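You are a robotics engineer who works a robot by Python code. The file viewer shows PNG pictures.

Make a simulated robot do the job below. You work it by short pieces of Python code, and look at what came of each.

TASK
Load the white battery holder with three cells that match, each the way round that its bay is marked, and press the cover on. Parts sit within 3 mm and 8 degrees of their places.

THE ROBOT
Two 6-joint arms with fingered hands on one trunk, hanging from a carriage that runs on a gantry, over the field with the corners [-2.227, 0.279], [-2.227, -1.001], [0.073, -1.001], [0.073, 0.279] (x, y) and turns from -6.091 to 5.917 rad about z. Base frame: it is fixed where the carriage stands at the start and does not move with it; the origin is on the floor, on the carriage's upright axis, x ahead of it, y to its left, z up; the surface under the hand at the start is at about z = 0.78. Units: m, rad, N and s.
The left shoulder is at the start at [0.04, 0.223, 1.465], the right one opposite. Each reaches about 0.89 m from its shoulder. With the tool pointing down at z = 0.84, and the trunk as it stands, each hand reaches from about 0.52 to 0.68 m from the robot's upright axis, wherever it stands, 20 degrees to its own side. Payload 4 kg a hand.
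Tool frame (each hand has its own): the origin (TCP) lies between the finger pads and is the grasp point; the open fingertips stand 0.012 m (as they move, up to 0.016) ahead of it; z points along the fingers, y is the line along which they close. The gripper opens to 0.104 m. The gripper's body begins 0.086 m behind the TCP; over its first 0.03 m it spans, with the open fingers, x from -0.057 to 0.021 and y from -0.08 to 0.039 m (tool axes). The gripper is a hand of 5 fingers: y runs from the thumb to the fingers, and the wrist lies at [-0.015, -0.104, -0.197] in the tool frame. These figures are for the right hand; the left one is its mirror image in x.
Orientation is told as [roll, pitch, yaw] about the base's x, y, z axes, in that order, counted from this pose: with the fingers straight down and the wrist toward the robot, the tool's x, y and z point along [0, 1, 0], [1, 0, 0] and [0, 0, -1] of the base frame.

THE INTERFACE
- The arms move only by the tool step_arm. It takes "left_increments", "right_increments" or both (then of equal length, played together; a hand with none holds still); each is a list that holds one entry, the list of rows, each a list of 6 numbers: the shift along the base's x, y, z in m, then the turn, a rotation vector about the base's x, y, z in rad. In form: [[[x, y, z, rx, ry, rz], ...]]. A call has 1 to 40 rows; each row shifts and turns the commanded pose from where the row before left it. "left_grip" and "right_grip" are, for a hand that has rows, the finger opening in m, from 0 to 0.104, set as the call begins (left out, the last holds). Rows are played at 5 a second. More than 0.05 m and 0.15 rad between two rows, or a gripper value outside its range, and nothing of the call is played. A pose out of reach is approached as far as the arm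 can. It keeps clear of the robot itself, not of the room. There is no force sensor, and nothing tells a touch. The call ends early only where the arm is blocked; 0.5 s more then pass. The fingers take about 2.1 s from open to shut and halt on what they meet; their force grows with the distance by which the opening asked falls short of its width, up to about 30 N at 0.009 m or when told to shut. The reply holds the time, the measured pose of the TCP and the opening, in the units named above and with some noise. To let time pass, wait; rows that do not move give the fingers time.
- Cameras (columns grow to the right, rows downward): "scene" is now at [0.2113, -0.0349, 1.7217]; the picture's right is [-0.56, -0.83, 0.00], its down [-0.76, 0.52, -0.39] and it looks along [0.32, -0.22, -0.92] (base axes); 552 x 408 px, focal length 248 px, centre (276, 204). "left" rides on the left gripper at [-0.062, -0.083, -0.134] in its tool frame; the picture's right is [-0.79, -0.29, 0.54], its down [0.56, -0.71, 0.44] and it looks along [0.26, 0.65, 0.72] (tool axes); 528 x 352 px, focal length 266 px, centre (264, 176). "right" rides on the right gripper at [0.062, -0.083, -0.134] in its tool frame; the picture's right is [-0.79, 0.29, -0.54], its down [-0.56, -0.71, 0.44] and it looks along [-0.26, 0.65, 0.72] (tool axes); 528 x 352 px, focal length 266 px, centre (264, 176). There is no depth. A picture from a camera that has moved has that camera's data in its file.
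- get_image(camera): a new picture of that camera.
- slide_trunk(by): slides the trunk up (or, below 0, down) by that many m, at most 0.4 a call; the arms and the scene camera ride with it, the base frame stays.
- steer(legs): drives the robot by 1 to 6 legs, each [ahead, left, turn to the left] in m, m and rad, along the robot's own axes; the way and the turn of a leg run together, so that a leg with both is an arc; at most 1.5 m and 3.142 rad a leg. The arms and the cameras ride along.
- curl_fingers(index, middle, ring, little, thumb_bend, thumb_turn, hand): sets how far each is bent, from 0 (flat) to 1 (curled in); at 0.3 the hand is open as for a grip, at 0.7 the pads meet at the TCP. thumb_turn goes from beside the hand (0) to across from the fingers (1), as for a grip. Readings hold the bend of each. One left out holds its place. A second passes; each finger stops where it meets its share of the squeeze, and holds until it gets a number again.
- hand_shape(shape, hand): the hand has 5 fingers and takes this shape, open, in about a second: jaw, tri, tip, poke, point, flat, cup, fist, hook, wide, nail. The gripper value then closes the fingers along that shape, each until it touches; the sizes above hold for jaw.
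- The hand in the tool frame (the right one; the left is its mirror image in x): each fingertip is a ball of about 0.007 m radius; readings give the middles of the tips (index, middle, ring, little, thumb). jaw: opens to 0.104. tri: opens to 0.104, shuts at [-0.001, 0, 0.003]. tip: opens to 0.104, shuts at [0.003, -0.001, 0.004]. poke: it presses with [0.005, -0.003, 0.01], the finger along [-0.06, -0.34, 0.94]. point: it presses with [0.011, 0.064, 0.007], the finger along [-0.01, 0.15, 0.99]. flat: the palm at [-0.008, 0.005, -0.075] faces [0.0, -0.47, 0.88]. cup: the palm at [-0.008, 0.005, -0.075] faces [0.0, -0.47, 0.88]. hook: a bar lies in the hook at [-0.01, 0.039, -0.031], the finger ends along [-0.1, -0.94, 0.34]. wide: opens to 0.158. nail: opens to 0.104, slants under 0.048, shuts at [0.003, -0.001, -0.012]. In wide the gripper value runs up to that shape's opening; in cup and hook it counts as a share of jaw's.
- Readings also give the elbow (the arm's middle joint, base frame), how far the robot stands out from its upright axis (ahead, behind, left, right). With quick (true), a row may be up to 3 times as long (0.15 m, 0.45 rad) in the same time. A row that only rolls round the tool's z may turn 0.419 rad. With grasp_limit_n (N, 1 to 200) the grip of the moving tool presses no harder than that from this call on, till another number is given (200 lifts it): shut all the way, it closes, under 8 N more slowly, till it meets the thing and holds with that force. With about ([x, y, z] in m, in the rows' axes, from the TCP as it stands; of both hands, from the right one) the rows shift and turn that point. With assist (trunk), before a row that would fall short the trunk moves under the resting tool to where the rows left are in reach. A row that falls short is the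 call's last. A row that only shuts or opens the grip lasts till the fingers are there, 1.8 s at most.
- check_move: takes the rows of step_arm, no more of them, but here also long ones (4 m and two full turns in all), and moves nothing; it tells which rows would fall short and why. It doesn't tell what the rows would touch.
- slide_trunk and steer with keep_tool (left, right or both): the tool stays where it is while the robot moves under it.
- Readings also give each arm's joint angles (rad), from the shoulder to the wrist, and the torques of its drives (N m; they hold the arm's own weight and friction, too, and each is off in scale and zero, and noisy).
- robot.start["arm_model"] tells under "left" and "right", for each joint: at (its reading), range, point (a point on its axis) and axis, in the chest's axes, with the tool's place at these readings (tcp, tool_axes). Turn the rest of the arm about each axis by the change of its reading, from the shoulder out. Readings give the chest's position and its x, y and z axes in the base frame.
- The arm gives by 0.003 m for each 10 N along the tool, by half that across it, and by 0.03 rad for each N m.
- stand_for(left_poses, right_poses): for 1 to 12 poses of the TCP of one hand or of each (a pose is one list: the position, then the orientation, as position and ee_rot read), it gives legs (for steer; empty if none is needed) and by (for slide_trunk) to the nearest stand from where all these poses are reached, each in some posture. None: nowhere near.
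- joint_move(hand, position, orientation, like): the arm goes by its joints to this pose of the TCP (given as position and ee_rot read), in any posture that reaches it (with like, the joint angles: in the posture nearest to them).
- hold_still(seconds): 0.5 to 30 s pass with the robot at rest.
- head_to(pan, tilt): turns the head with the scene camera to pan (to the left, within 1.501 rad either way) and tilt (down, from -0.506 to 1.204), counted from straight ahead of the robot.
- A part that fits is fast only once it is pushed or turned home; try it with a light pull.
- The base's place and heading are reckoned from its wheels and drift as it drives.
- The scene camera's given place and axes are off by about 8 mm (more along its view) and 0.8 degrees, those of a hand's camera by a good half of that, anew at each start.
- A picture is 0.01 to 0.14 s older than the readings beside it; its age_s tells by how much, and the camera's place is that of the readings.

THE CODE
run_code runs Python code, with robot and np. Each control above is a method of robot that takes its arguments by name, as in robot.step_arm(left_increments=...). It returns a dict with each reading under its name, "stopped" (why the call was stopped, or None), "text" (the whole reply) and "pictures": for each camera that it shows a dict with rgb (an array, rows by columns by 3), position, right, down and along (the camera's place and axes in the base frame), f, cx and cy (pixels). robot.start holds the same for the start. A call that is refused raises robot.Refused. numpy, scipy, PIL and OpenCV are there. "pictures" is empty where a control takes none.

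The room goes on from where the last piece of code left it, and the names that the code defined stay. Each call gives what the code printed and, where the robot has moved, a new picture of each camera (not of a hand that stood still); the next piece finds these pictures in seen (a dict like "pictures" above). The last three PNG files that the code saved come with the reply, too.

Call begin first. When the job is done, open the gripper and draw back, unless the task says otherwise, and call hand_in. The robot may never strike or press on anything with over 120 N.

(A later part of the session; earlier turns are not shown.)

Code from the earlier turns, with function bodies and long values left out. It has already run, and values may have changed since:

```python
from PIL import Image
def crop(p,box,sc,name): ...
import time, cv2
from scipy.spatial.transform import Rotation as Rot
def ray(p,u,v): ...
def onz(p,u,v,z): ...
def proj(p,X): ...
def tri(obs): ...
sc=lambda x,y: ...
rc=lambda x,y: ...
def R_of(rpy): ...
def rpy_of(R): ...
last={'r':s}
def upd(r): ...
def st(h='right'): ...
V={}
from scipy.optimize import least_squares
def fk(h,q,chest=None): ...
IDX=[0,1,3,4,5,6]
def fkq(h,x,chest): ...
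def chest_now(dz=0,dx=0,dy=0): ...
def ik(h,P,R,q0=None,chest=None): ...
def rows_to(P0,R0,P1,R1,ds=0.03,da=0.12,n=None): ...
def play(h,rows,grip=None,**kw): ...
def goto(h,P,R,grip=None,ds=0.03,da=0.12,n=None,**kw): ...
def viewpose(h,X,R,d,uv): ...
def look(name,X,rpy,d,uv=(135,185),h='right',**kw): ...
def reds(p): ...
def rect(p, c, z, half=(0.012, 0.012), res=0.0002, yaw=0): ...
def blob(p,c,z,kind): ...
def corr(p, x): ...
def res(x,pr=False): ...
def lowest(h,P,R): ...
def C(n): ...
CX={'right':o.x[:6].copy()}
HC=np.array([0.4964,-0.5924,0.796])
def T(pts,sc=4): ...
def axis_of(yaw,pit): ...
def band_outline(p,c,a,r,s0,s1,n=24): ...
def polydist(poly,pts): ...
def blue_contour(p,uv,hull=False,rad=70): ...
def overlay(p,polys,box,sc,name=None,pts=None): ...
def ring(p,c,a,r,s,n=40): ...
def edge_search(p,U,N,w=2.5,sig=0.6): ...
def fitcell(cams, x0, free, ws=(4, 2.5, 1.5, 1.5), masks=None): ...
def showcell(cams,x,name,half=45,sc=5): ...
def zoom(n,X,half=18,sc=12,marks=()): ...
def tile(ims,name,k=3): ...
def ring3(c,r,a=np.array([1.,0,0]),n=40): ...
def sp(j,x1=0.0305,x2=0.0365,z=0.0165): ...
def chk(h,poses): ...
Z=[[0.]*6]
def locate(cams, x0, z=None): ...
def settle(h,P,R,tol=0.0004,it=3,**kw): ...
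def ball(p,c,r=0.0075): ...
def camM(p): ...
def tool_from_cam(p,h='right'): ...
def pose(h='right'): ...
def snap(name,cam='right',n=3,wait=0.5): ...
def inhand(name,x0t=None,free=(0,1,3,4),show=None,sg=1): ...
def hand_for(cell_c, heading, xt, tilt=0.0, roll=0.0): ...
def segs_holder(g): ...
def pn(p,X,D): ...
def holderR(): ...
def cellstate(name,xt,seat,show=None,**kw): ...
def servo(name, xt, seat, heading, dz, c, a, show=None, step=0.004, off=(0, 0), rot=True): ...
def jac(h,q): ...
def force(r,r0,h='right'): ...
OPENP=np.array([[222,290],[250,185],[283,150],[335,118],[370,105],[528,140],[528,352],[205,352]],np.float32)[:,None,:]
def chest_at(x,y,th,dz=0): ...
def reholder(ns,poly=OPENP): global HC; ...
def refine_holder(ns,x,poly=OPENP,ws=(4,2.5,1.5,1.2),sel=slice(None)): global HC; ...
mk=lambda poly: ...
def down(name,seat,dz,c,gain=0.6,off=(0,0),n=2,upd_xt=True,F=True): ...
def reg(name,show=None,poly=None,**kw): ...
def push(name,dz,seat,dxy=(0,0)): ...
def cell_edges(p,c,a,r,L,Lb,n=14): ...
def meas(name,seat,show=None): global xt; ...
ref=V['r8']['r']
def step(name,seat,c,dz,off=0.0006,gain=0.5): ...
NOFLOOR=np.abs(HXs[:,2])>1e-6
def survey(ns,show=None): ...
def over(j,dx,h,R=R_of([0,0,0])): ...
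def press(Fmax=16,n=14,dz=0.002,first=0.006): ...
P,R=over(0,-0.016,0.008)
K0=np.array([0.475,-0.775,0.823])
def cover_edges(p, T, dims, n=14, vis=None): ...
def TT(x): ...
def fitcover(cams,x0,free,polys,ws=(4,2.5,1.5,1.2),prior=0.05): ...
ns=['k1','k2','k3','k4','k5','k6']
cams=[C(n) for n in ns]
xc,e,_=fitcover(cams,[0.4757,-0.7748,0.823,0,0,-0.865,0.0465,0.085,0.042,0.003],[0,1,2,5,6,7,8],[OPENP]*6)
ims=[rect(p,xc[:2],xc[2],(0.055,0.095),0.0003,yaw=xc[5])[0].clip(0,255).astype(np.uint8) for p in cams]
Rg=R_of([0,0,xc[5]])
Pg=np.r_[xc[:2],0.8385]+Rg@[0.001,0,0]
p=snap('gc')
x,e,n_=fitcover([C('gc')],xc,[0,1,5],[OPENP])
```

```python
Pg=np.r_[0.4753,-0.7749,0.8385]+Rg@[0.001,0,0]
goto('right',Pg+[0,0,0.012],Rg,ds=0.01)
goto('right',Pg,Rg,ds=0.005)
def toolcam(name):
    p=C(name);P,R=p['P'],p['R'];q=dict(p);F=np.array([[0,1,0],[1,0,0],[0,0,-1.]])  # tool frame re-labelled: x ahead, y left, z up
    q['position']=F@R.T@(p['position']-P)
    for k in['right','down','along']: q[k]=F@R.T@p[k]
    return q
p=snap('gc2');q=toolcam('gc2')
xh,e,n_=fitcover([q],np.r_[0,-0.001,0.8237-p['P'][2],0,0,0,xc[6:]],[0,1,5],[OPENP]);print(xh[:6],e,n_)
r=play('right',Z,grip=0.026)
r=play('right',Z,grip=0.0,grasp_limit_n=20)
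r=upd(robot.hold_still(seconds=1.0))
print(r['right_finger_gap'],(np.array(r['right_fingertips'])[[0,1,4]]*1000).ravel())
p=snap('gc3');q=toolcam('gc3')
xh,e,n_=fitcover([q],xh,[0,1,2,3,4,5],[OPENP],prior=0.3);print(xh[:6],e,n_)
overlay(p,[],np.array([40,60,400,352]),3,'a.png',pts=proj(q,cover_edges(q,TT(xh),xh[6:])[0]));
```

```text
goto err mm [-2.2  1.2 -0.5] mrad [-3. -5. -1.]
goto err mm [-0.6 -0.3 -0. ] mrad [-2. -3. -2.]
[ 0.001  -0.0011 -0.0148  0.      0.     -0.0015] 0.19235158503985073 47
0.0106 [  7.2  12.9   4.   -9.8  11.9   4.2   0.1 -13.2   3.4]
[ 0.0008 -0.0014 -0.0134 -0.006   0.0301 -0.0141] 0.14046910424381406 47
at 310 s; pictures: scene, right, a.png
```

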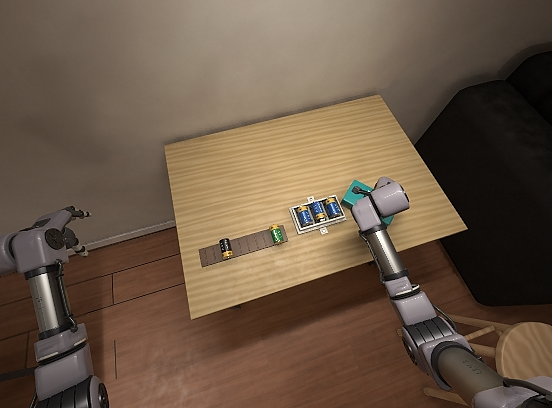

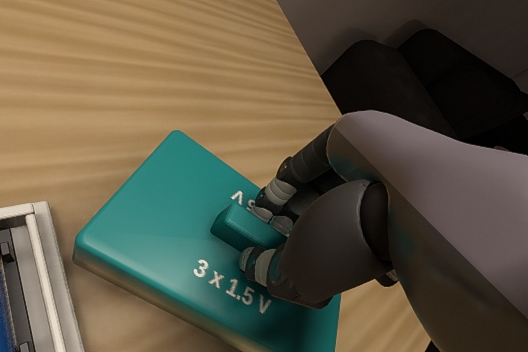

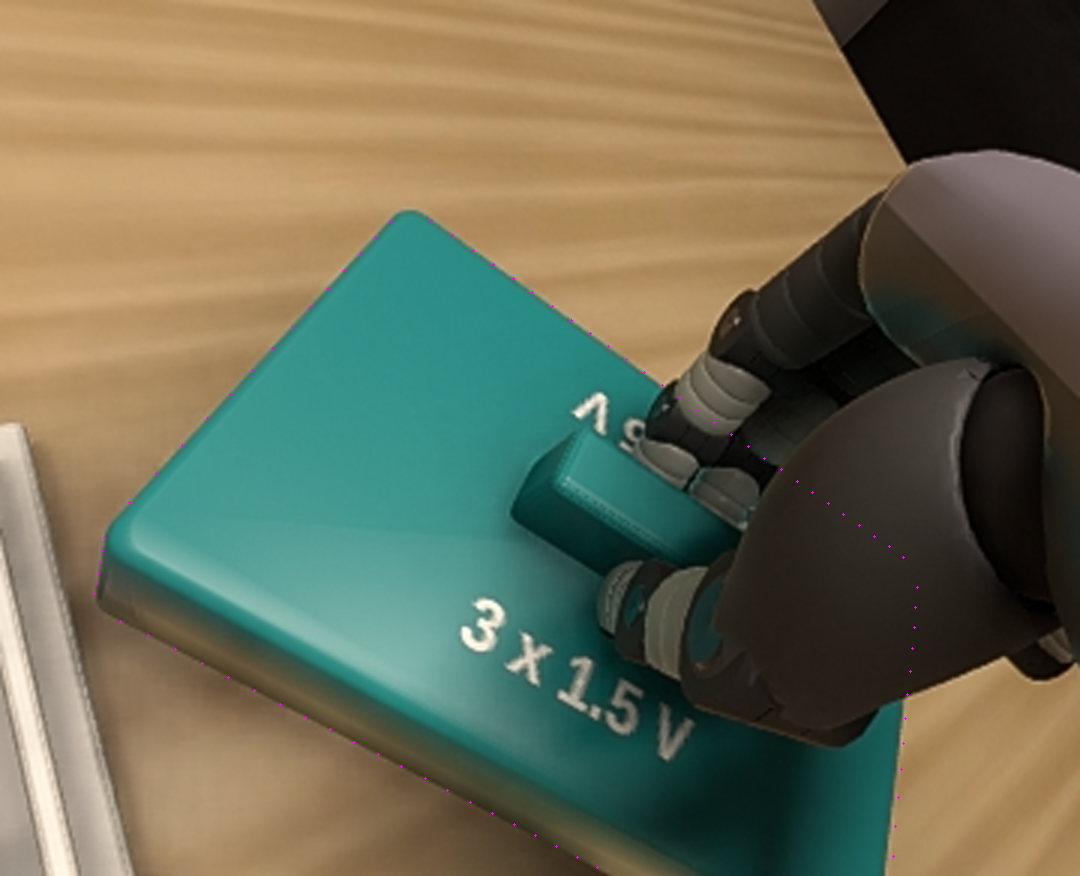

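```python
xg=np.r_[0.4753,-0.7749,0.8237,0,0,-0.868,xc[6:]]
for n in ['gc','gc2','gc3']:
    x,e,n_=fitcover([C(n)],xg,[0,1,2,5,8],[OPENP],prior=0.02);print(n,x,e,n_)
r=play('right',[[0,0,0.005,0,0,0]]*4+[[0,0,0.012,0,0,0]]*4)
p=snap('gc4');q=toolcam('gc4');print(last['r']['right_finger_gap'])
xh2,e,n_=fitcover([q],xh,[0,1,2,3,4,5],[OPENP],prior=0.1);print(xh2[:6],e,n_)
overlay(p,[],np.array([40,60,400,352]),3,'a.png',pts=proj(q,cover_edges(q,TT(xh2),xh2[6:])[0]));
```

```text
gc [ 0.4763 -0.7763  0.8213  0.      0.     -0.8668  0.0473  0.0853  0.0542
  0.003 ] 0.05972161277886685 52
gc2 [ 0.4774 -0.7764  0.8224  0.      0.     -0.8663  0.0473  0.0853  0.0529
  0.003 ] 0.05811714414072115 48
gc3 [ 0.4765 -0.7757  0.8226  0.      0.     -0.8797  0.0473  0.0853  0.0526
  0.003 ] 0.06701171690404933 48
0.0105
[ 0.0007 -0.0012 -0.0133  0.0014  0.0497 -0.0263] 0.11547025793721037 44
at 313 s; pictures: scene, right, a.png
```

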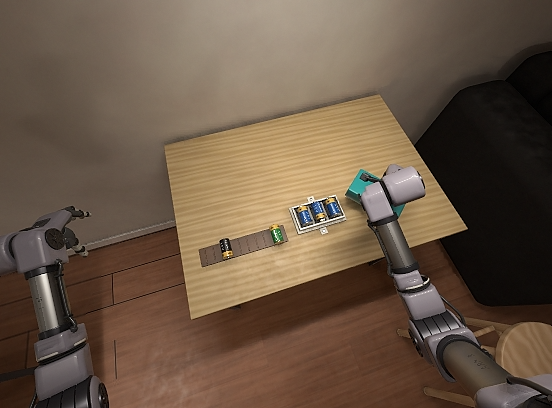

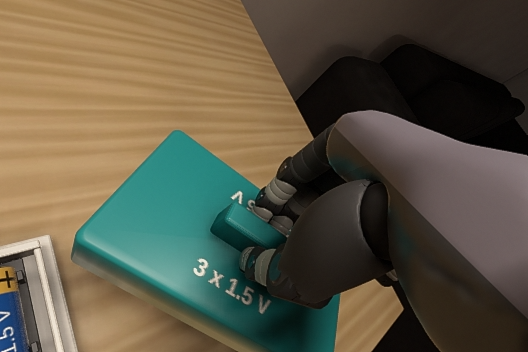

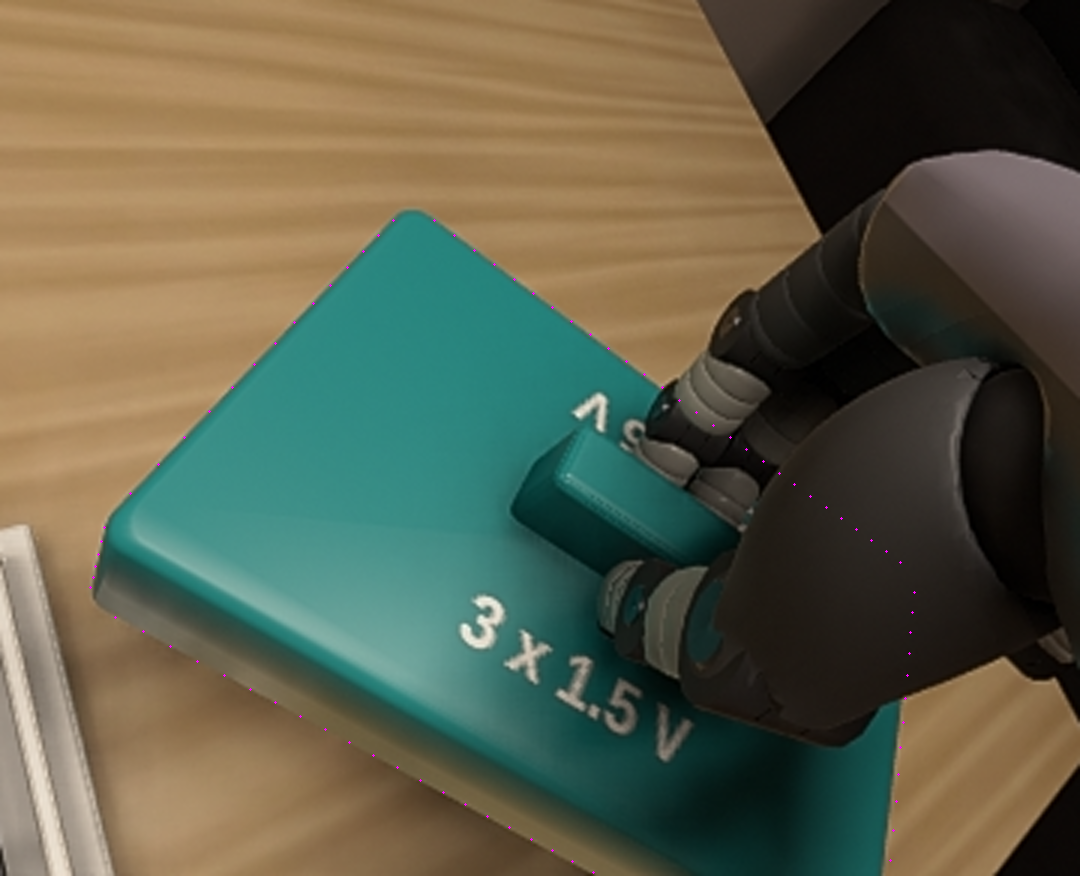

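```python
def cover_edges(p,T,dims,n=14,vis=None):
    c,R=T;hx,hy,H,rr,fl=dims;cam=R.T@(np.array(p['position'])-c)
    if vis is None: vis={(k,sg):sg*cam[k]>(hx,hy)[k]+0.004 for k in(0,1) for sg in(1,-1)}
    X=[];D=[];hs=(hx,hy);E=np.eye(3)
    for k in(0,1):
        o=1-k;m=n*2 if k==0 else n;t=np.linspace(-1,1,m)*(hs[o]-0.007)
        for sg in(1,-1):
            if vis[(k,sg)]: base=E[k]*sg*(hs[k]+fl)-E[2]*H
            else:
                ax=E[k]*sg*(hs[k]-rr)-E[2]*rr;v=cam-ax;v[o]=0;v/=np.linalg.norm(v);nn=np.cross(v,E[o]);nn*=np.sign(nn@(E[k]*sg+E[2]));base=ax+rr*nn
            X+=[base+E[o]*tt for tt in t];D+=[E[o]]*m
    return np.array(X)@R.T+c,np.array(D)@R.T,vis
def fitcover(cams,x0,free,polys,ws=(4,2.5,1.5,1.2),prior=0.05):
    x=np.array(x0,float);free=list(free);scl=np.array([.001]*3+[.02]*3+[.001]*5)
    for w in ws:
        T_=[]
        for p,poly in zip(cams,polys):
            X,D,vis=cover_edges(p,TT(x),x[6:]);U,N=pn(p,X,D);Q,ok=edge_search(p,U,N,w)
            if poly is not None: ok&=mk(poly)(U)
            T_.append((p,Q,N,ok,vis))
        def f(y):
            z=x.copy();z[free]=y
            return np.concatenate([((proj(p,cover_edges(p,TT(z),z[6:],vis=vis)[0])-Q)*N).sum(1)[ok] for p,Q,N,ok,vis in T_]+[(y-np.array(x0)[free])/scl[free]*prior])
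        o=least_squares(f,x[free],x_scale=scl[free],loss='cauchy',f_scale=0.5);x[free]=o.x
    return x,float(np.median(np.abs(o.fun))),sum(t[3].sum() for t in T_)
# per-view pose nuisance: align each view first, then fit the sizes jointly
xc=np.r_[xc[:10],0.001];xc[8]=0.043
ns=['k1','k2','k3','k4','k5','k6','gc','gc2']
for it in range(3):
    cams=[]
    for n in ns:
        p=C(n);x,_,_=fitcover([p],xc,[0,1,2],[OPENP],prior=0.4);q=dict(p);q['position']=p['position']-(x[:3]-xc[:3]);cams.append(q)
    xc,e,_=fitcover(cams,xc,[0,1,2,5,6,7,8,10],[OPENP]*8);print(xc,e)
for n in ['gc2','gc3','gc4']:
    x,e,n_=fitcover([toolcam(n)],np.r_[xh[:3],0,0,-0.01,xc[6:]],[0,1,2,3,4,5],[OPENP],prior=0.1);print(n,x[:6],e,n_)
crop(V['k4'],(90,130,220,330),6,'a.png');crop(V['h11'],(195,170,320,300),8,'b.png')
```

```text
[ 0.4761 -0.7742  0.8237  0.      0.     -0.8675  0.0473  0.0854  0.0431
  0.003   0.0009] 0.0791649330890474
[ 0.4761 -0.7743  0.8235  0.      0.     -0.8674  0.0473  0.0854  0.0429
  0.003   0.0008] 0.08011192821143745
[ 0.4761 -0.7743  0.8234  0.      0.     -0.8674  0.0474  0.0855  0.0431
  0.003   0.0008] 0.08046104969713402
gc2 [ 0.0013 -0.0012 -0.015   0.0025 -0.0042 -0.0014] 0.06480143384649169 41
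gc3 [-0.0001 -0.0013 -0.015   0.001  -0.012  -0.0157] 0.04703270656194651 41
gc4 [ 0.0002 -0.0011 -0.0149  0.0083  0.0172 -0.0276] 0.06749530726951342 38
at 313 s; pictures: a.png, b.png
```

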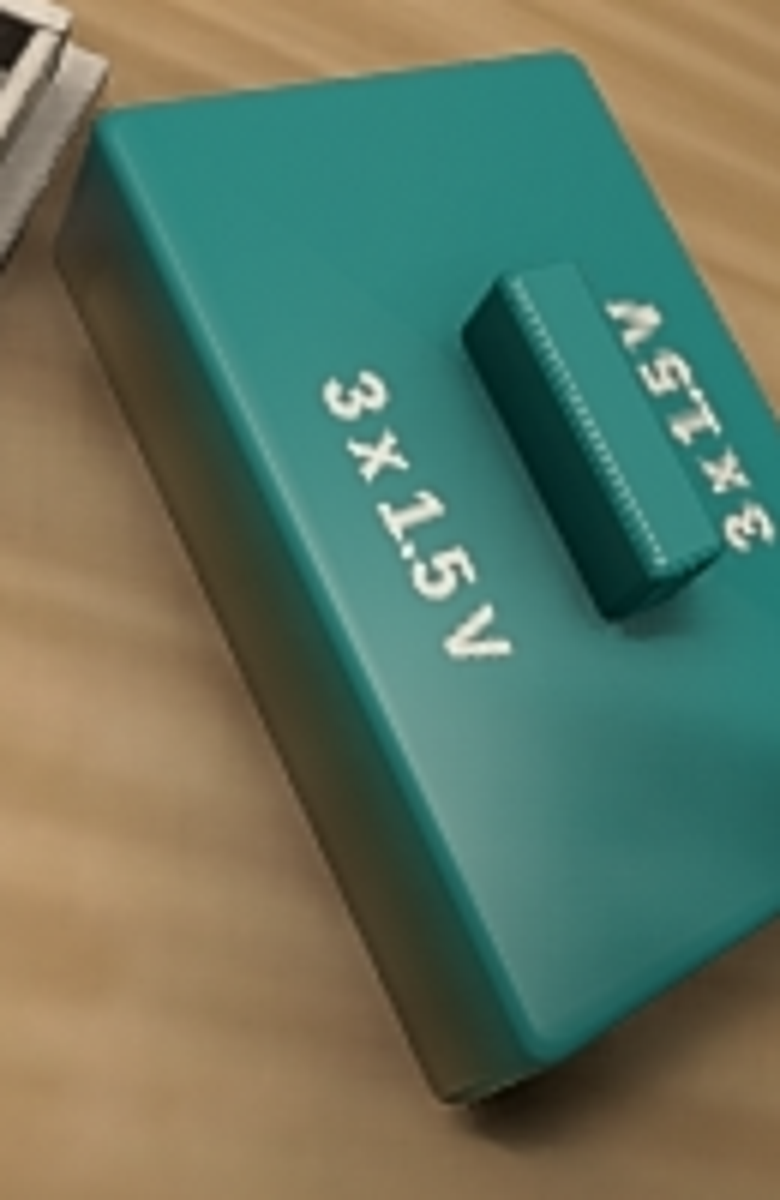

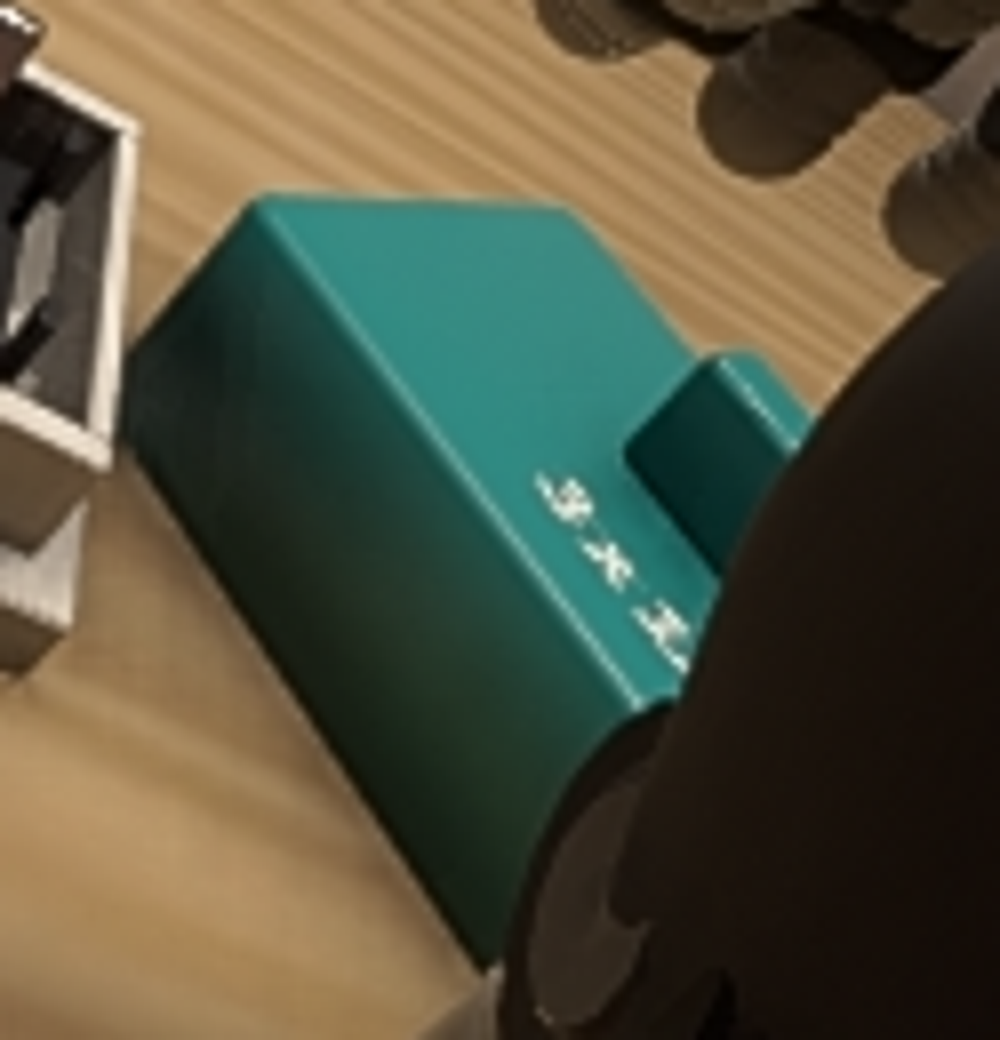

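```python
FL=np.array([[0,1,0],[1,0,0],[0,0,-1.]])
xh=x.copy()
def hand_for_cover(ctop,xh):
    c,Rc=TT(xh);Rw=holderR()@Rc.T   # relabelled tool frame in the base
    return np.array(ctop)-Rw@c,Rw@FL
def ctop(h): return HC+[0,0,0.0373+h]
P,R=hand_for_cover(ctop(0.062),xh);print(P,rpy_of(R),pose()[0])
goto('right',P,R,ds=0.02,da=0.08)
P,R=hand_for_cover(ctop(0.045),xh)
goto('right',P,R,ds=0.006)
def cmeas(name,show=None):
    global xh
    p=snap(name);qt=toolcam(name)
    xh,e,n_=fitcover([qt],xh,[0,1,2,3,4,5],[OPENP],ws=(2.5,1.5,1.2),prior=0.15)
    c,Rc=TT(xh);hx,hy,H=xh[6:9]
    cor=np.array([[sx*(hx+.001),sy*hy,z] for sx in(1,-1) for sy in(1,-1) for z in(0,-H)])@Rc.T+c
    hull=cv2.convexHull(np.vstack([proj(qt,cor),OPENP[:,0][1:]]).astype(np.float32))
    q=reg(name,show,poly=hull,sel=NOFLOOR,sig=(0.0015,0.001))
    out=[]
    for pp in (q,C(name)):
        Rw=pp['R']@FL.T;cw=pp['P']+Rw@c;Rcw=holderR().T@Rw@Rc
        bot=holderR().T@(cw-ctop(0))+Rcw@[0,0,-H]+[0,0,H];out.append((bot,Rot.from_matrix(Rcw).as_rotvec()))
    print(name,'inhand',xh[:6],round(e,2),n_,'reg',(q['regx']*1000).round(1),q['regerr'],'\n   rim-seat mm',(out[0][0]*1000).round(1),'rot mrad',(out[0][1]*1000).round(0),'| raw',(out[1][0]*1000).round(1),(out[1][1]*1000).round(0),'F',force(last['r'],ref).round(1))
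    return out[0]
ref=last['r']
b,rv=cmeas('v1','a.png');ref=V['v1']['r']
```

```text
[ 0.496  -0.5914  0.9103] [-0.0083 -0.0172  0.0291] [ 0.4759 -0.7742  0.9065]
goto err mm [-0.2 -1.3 -1.3] mrad [-4.  5.  5.]
goto err mm [0.3 0.5 0.6] mrad [-4.  1. -2.]
v1 inhand [-0.0009 -0.0014 -0.0132  0.0137  0.0361 -0.0285] 0.06 40 reg [ 0.8  0.5 -0.   0.1 -0.1 -0.1] (0.12016304936120129, 15) 
   rim-seat mm [-1.4  0.1 46.1] rot mrad [ 9. 18.  0.] | raw [-2.2 -0.4 46.2] [ 9. 18.  0.] F [ 0.5 -0.7 -0.8]
at 317 s; pictures: scene, right, a.png
```

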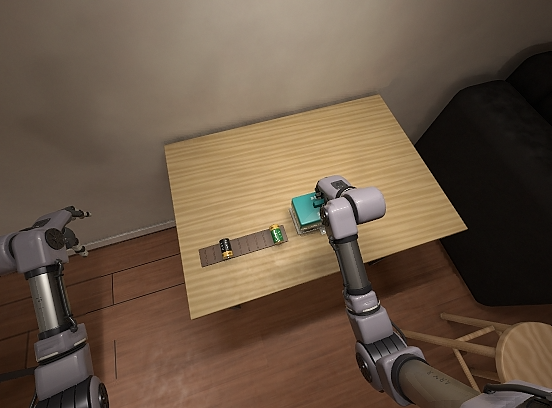

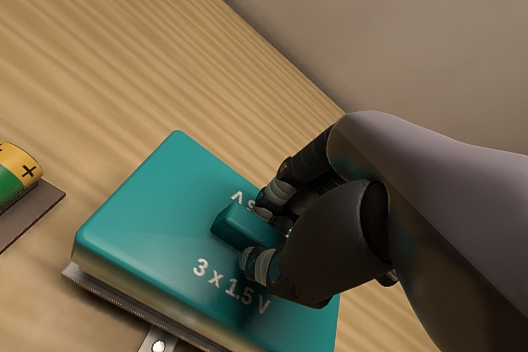

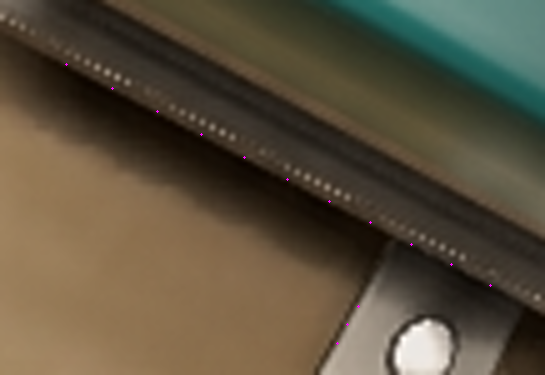

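```python
Xv=HC+[0,0.07,0.02]
for rpy,d in [((0,-0.45,-1.3),0.30),((0,-0.45,-1.0),0.30),((0,-0.3,-1.3),0.30),((0,-0.5,-1.5),0.30),((0,-0.5,-1.5),0.35),((0,-0.5,-1.2),0.35)]:
    R=R_of(rpy);P,dd=viewpose('left',Xv,R,d,(390,170));q,e,m=ik('left',P,R)
    print(rpy,d,P,dd,round(e,4),q[IDX].round(2),lowest('left',P,R))
    chk('left',[([0.55,-0.15,0.97],R_of([0,-0.2,-0.6])),(P,R)])
```

```text
(0, -0.45, -1.3) 0.3 [ 0.56  -0.391  0.905] [ 0.1059 -0.8108 -0.5782] 0.0 [ 0.42 -0.31  1.36  0.74 -1.39 -1.22] [ 0.5455 -0.3407  0.87  ]
left hand would fall short: row 2 (row 2: the arm would meet the robot's body; short by 0.132 m and 0.384 rad; another posture of the arm reaches the last pose; with assist the robot looks for a place from which the rows are in reach)
left fingertips at the last pose, as now bent (base frame): [[0.565, -0.445, 0.928], [0.585, -0.441, 0.928], [0.605, -0.434, 0.932], [0.625, -0.416, 0.946], [0.547, -0.341, 0.878]]
(0, -0.45, -1.0) 0.3 [ 0.5182 -0.3781  0.905 ] [ 0.3408 -0.7433 -0.5782] 0.0094 [ 0.16 -0.4   1.69  0.57 -1.27 -1.09] [ 0.4895 -0.3343  0.87  ]
left hand would fall short: row 2 (row 2: the arm would meet the robot's body; short by 0.158 m and 0.314 rad; another posture of the arm reaches the last pose; with assist the robot looks for a place from which the rows are in reach)
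left fingertips at the last pose, as now bent (base frame): [[0.539, -0.429, 0.928], [0.557, -0.419, 0.928], [0.574, -0.406, 0.932], [0.588, -0.383, 0.946], [0.491, -0.334, 0.878]]
(0, -0.3, -1.3) 0.3 [ 0.5639 -0.405   0.9204] [ 0.0804 -0.7188 -0.6927] 0.0021 [ 0.49 -0.4   1.33  0.51 -1.45 -1.14] [ 0.5484 -0.3513  0.8935]
left hand would fall short: row 2 (row 2: the arm would meet the robot's body; short by 0.172 m and 0.454 rad; another posture of the arm reaches the last pose; with assist the robot looks for a place from which the rows are in reach)
left fingertips at the last pose, as now bent (base frame): [[0.569, -0.462, 0.936], [0.59, -0.458, 0.935], [0.61, -0.451, 0.939], [0.63, -0.436, 0.955], [0.55, -0.351, 0.902]]
(0, -0.5, -1.5) 0.3 [ 0.5846 -0.4019  0.8994] [-0.0553 -0.8435 -0.537 ] 0.0 [ 0.66 -0.24  0.95  0.94 -1.41 -1.44] [ 0.5805 -0.3512  0.8618]
every row is in reach
left fingertips at the last pose, as now bent (base frame): [[0.578, -0.455, 0.926], [0.599, -0.455, 0.925], [0.62, -0.451, 0.929], [0.643, -0.437, 0.943], [0.582, -0.351, 0.87]]
(0, -0.5, -1.5) 0.35 [ 0.5873 -0.3598  0.9263] [-0.0553 -0.8435 -0.537 ] 0.0 [ 0.64 -0.17  1.1   0.98 -1.51 -1.36] [ 0.5832 -0.309   0.8886]
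every row is in reach
left fingertips at the last pose, as now bent (base frame): [[0.581, -0.413, 0.952], [0.602, -0.413, 0.952], [0.623, -0.409, 0.956], [0.646, -0.395, 0.969], [0.585, -0.309, 0.897]]
(0, -0.5, -1.2) 0.35 [ 0.5351 -0.3402  0.9263] [ 0.1964 -0.8222 -0.537 ] 0.0 [ 0.27 -0.24  1.65  0.81 -1.42 -1.11] [ 0.5162 -0.2929  0.8886]
left hand would fall short: row 2 (row 2: the arm would meet the robot's body; short by 0.047 m and 0.175 rad; another posture of the arm reaches the last pose; with assist the robot looks for a place from which the rows are in reach)
left fingertips at the last pose, as now bent (base frame): [[0.545, -0.393, 0.952], [0.565, -0.387, 0.952], [0.584, -0.377, 0.956], [0.602, -0.357, 0.969], [0.518, -0.293, 0.897]]
at 317 s; pictures: scene
```

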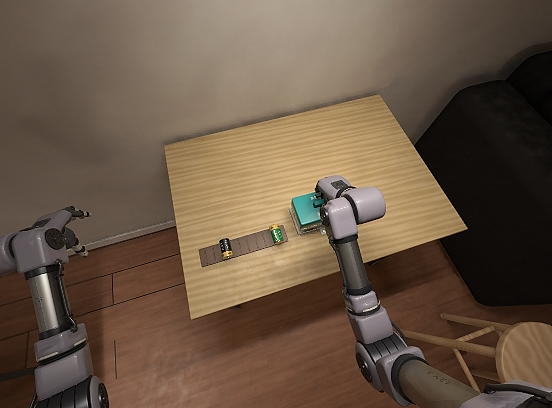

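```python
R=R_of((0,-0.5,-1.5));P,dd=viewpose('left',Xv,R,0.30,(390,170))
goto('left',[0.55,-0.15,0.97],R_of([0,-0.2,-0.6]))
goto('left',[0.585,-0.28,0.95],R_of([0,-0.45,-1.45]))
goto('left',P,R,ds=0.02)
p=snap('L1','left');crop(p,(280,40,528,290),5,'a.png')
```

```text
goto err mm [-0.5 -0.2 -2. ] mrad [-4.  1. -3.]
goto err mm [1.1 1.3 0.6] mrad [1. 0. 5.]
goto err mm [-1.1  0.9  2.5] mrad [-0. -8.  0.]
at 324 s; pictures: scene, left, a.png
```

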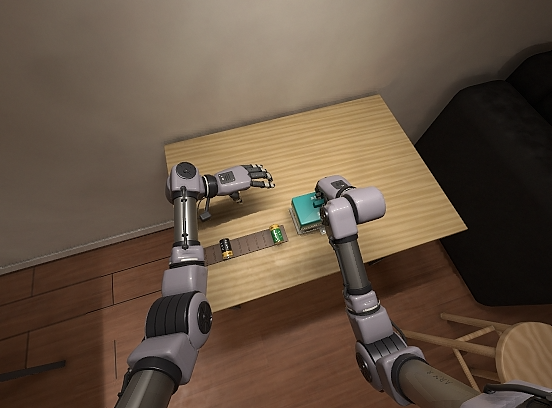

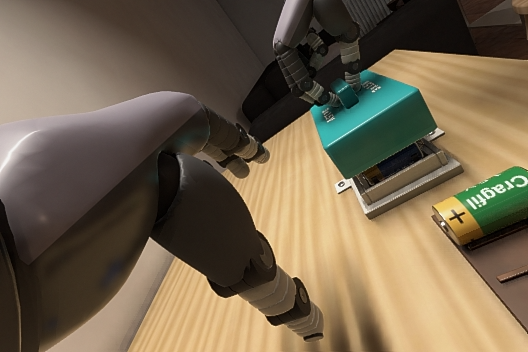

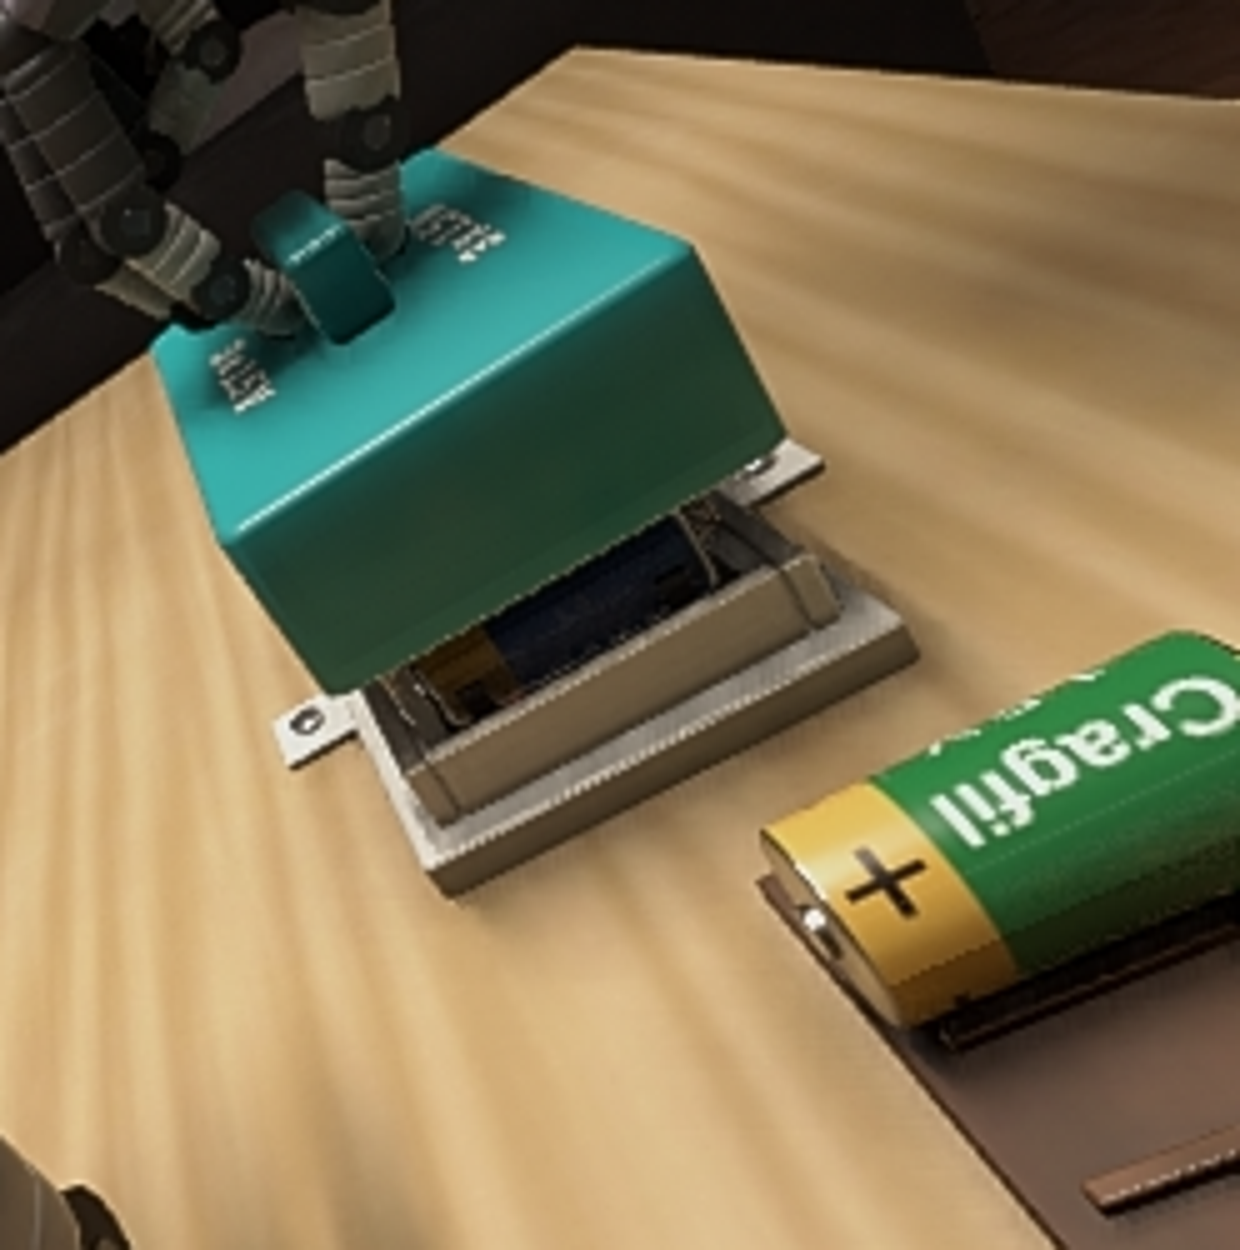

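```python
pts=[((428,870),(49.8,87.7,-5.8)),((449,897),(49.8,87.7,-15.5)),((905,618),(-49.8,87.7,-5.8)),((920,655),(-49.8,87.7,-15.5)),((408,778),(42.4,80.7,13)),((815,553),(-42.4,80.7,13)),((441,827),(42.4,80.7,-5.8)),((840,612),(-42.4,80.7,-5.8)),((290,765),(71.8,11.7,-12.5)),((272,718),(71.8,-11.7,-12.5)),((824,462),(-71.8,11.7,-12.5))]
U=np.array([[280+u/5-.5,40+v/5-.5] for (u,v),_ in pts]);X=np.array([x for _,x in pts])/1000@holderR().T+HC
o=least_squares(lambda x:np.r_[((proj(corr(V['L1'],x),X)-U)/0.4).ravel(),x[:3]/0.005,x[3:]/0.009],np.zeros(6),x_scale=0.001)
print(o.x*1000,o.fun.round(1));CX['left']=o.x
LP=np.array([[0,0],[275,0],[275,352],[0,352]],np.float32)[:,None,:]
def cover_edges2(p,x,vis=None):
    X,D,vis=cover_edges(p,TT(x),x[6:],vis=vis);return X,D,vis
_ce=cover_edges
def cover_edges(p,T,dims,n=14,vis=None):
    X,D,vis=_ce(p,T,dims,n,vis)
    if p['cam']=='left':
        c,R=T;hx,hy,H,rr,fl=dims;cam=R.T@(np.array(p['position'])-c);A=[]
        for sx in(1,-1):
            ax=np.array([sx*(hx-rr),(hy-rr),0]);v=cam-ax;v[2]=0;v/=np.linalg.norm(v);nn=np.cross(v,[0,0,1]);nn*=np.sign(nn@[sx,0,0])
            A+=[ax+rr*nn+[0,0,z] for z in np.linspace(-0.006,-H+0.008,10)]
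        X=np.vstack([X,np.array(A)@R.T+c]);D=np.vstack([D,np.tile(R[:,2],(20,1))])
    return X,D,vis
def both(name,x0,show=None):
    pr=snap(name+'r');pl=snap(name+'l','left',wait=0)
    cams=[C(name+'r'),C(name+'l')]
    x,e,n_=fitcover(cams,x0,[0,1,2,3,4,5],[OPENP,LP],ws=(4,2.5,1.5,1.2),prior=0.05)
    xl,el,nl=fitcover(cams[1:],x,[0,2,4,5],[LP],ws=(2.5,1.5,1.2),prior=0.05)
    for tag,xx,ee in(('both',x,e),('left',xl,el)):
        c,R=TT(xx);Rh=holderR();bot=Rh.T@(c+R@[0,0,-xx[8]]-(HC+[0,0,-0.0058]));rv=Rot.from_matrix(Rh.T@R).as_rotvec()
        print(name,tag,'rim-seat mm',(bot*1000).round(1),'rot mrad',(rv*1000).round(0),round(ee,2),end=' | ')
        if tag=='both': res_=(bot,rv)
    print('F',force(last['r'],ref).round(1))
    if show: tile([overlay(cams[0],[],np.array([50,112,350,352]),3,pts=proj(cams[0],cover_edges(cams[0],TT(x),x[6:])[0])),overlay(cams[1],[],np.array([295,70,475,250]),4,pts=proj(cams[1],cover_edges(cams[1],TT(x),x[6:])[0]))[:720]],show) if False else Image.fromarray(np.hstack([overlay(cams[0],[],np.array([50,112,350,352]),3,pts=proj(cams[0],cover_edges(cams[0],TT(x),x[6:])[0])),overlay(cams[1],[],np.array([295,60,475,240]),4,pts=proj(cams[1],cover_edges(cams[1],TT(x),x[6:])[0]))])).save(show)
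    return x,res_[0],res_[1]
xw,b,rv=both('w0',np.r_[ctop(0.046),0,0.01,0.001,xc[6:]],'a.png')
```

```text
[-1.8605  4.8742 -6.3523 -0.8062 -1.0312 -1.2244] [-0.9 -1.5 -0.5  0.3 -0.  -0.4  1.8 -0.2 -1.1 -3.4 -3.8 -1.3  3.7  2.6
  2.5  5.5 -1.  -1.6  0.7  1.4 -1.6 -2.  -0.4  1.  -1.3 -0.1 -0.1 -0.1]
w0 both rim-seat mm [-1.8 -0.6 44.2] rot mrad [-0. 28. -6.] 0.18 | w0 left rim-seat mm [-1.6 -0.6 44.3] rot mrad [-0. 21. -8.] 0.17 | F [-0.3  0.1  0.5]
at 324 s; pictures: scene, a.png
```

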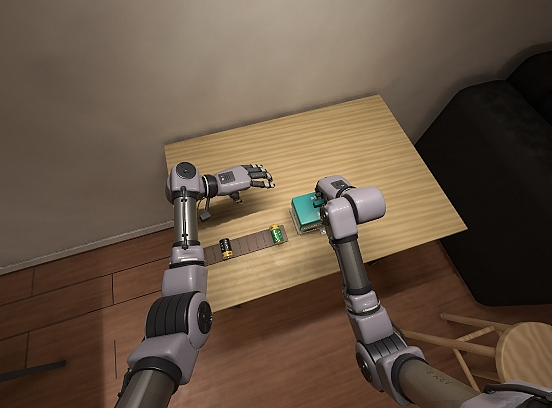

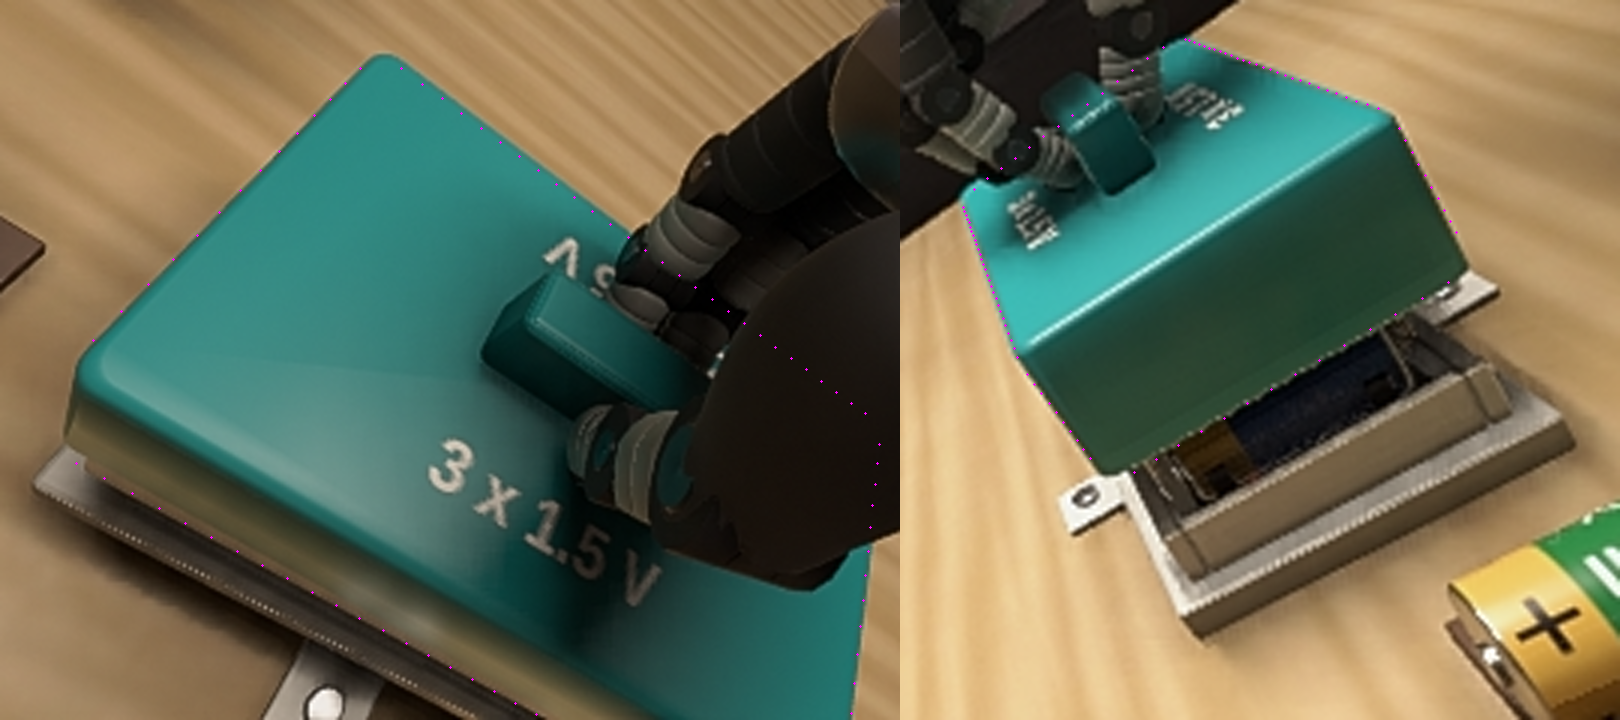

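```python
def cmove(xw,b,rv,h,gain=1.0,rgain=1.0,n=3):
    c,R=TT(xw);botw=c+R@[0,0,-xw[8]];P0,_=pose();d=holderR()@(np.array([-gain*b[0],-gain*b[1],h-b[2]]));r_=-rgain*rv
    rows=[[d[0],d[1],0,*r_]]+[[0,0,d[2]/n,0,0,0]]*n if n>1 else [[*d,*r_]]
    play('right',[list(map(float,w)) for w in rows],about=list(map(float,botw-P0)))
    x=xw.copy();Rn=Rot.from_rotvec(r_).as_matrix()@R;x[:3]=botw+d+Rn@[0,0,xw[8]];x[3:6]+=r_
    return x
x0=cmove(xw,b,np.array([0.002,0.022,-0.003]),0.025,n=4)
xw,b,rv=both('w1',x0,'a.png')
```

```text
w1 both rim-seat mm [ 1.2  1.1 25. ] rot mrad [  2. -15.  -8.] 0.15 | w1 left rim-seat mm [ 1.1  1.1 24.8] rot mrad [  2. -12.  -9.] 0.08 | F [-0.2  0.1  0.3]
at 326 s; pictures: scene, right, a.png
```

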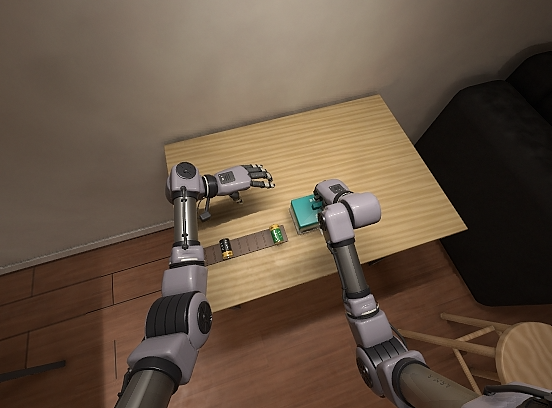

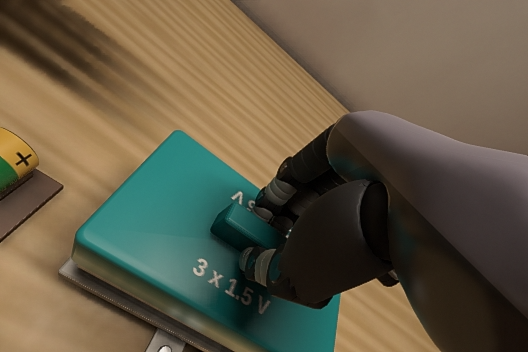

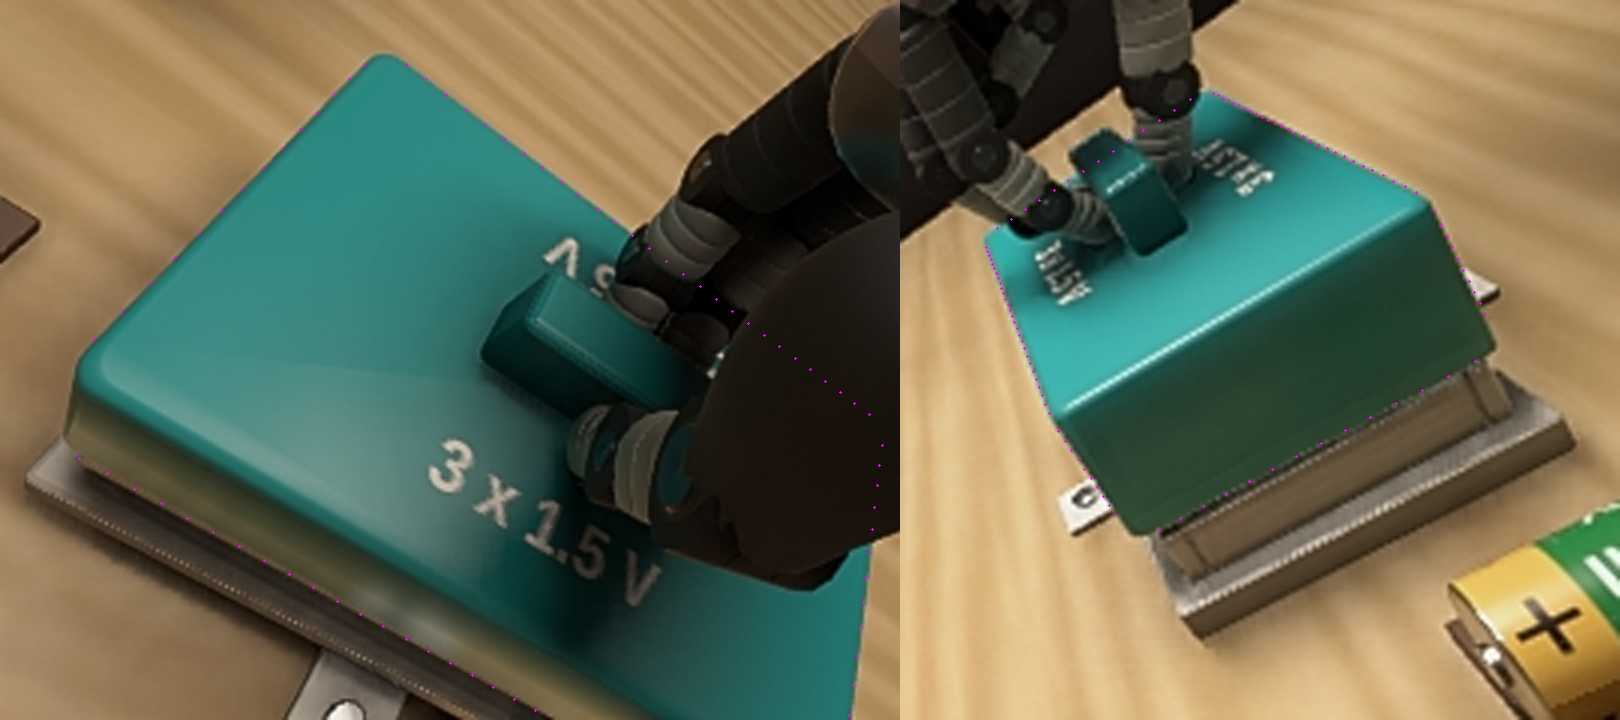

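```python
ref=V['w1r']['r']
for i,h in enumerate([0.022,0.019,0.016,0.013]):
    x0=cmove(xw,b,rv,h,gain=0.6,rgain=0.5,n=1)
    xw,b,rv=both('w%d'%(i+2),x0,'a.png')
    if force(last['r'],ref)[2]>3: break
```

```text
w2 both rim-seat mm [ 0.7 -0.7 21.9] rot mrad [0. 2. 1.] 0.08 | w2 left rim-seat mm [ 0.9 -0.7 22. ] rot mrad [ 0. -5. -1.] 0.07 | F [-1.3  0.6  1.5]
w3 both rim-seat mm [ 0.8 -0.1 20.2] rot mrad [ -1. -36.   1.] 0.18 | w3 left rim-seat mm [ 0.2 -0.1 19.9] rot mrad [ -1. -19.  -0.] 0.08 | F [-0.6  0.2  0.7]
w4 both rim-seat mm [ 0.5  0.6 15.2] rot mrad [ 0. -4. -1.] 0.07 | w4 left rim-seat mm [ 0.4  0.6 15.1] rot mrad [ 0. -2. -2.] 0.08 | F [ 0.3  0.1 -0.2]
w5 both rim-seat mm [ 0.  -0.8 11.8] rot mrad [ 1. -0. -1.] 0.07 | w5 left rim-seat mm [ 0.  -0.8 11.8] rot mrad [ 1.  0. -2.] 0.08 | F [ 0.2 -0.   0.1]
at 330 s; pictures: scene, right, a.png
```

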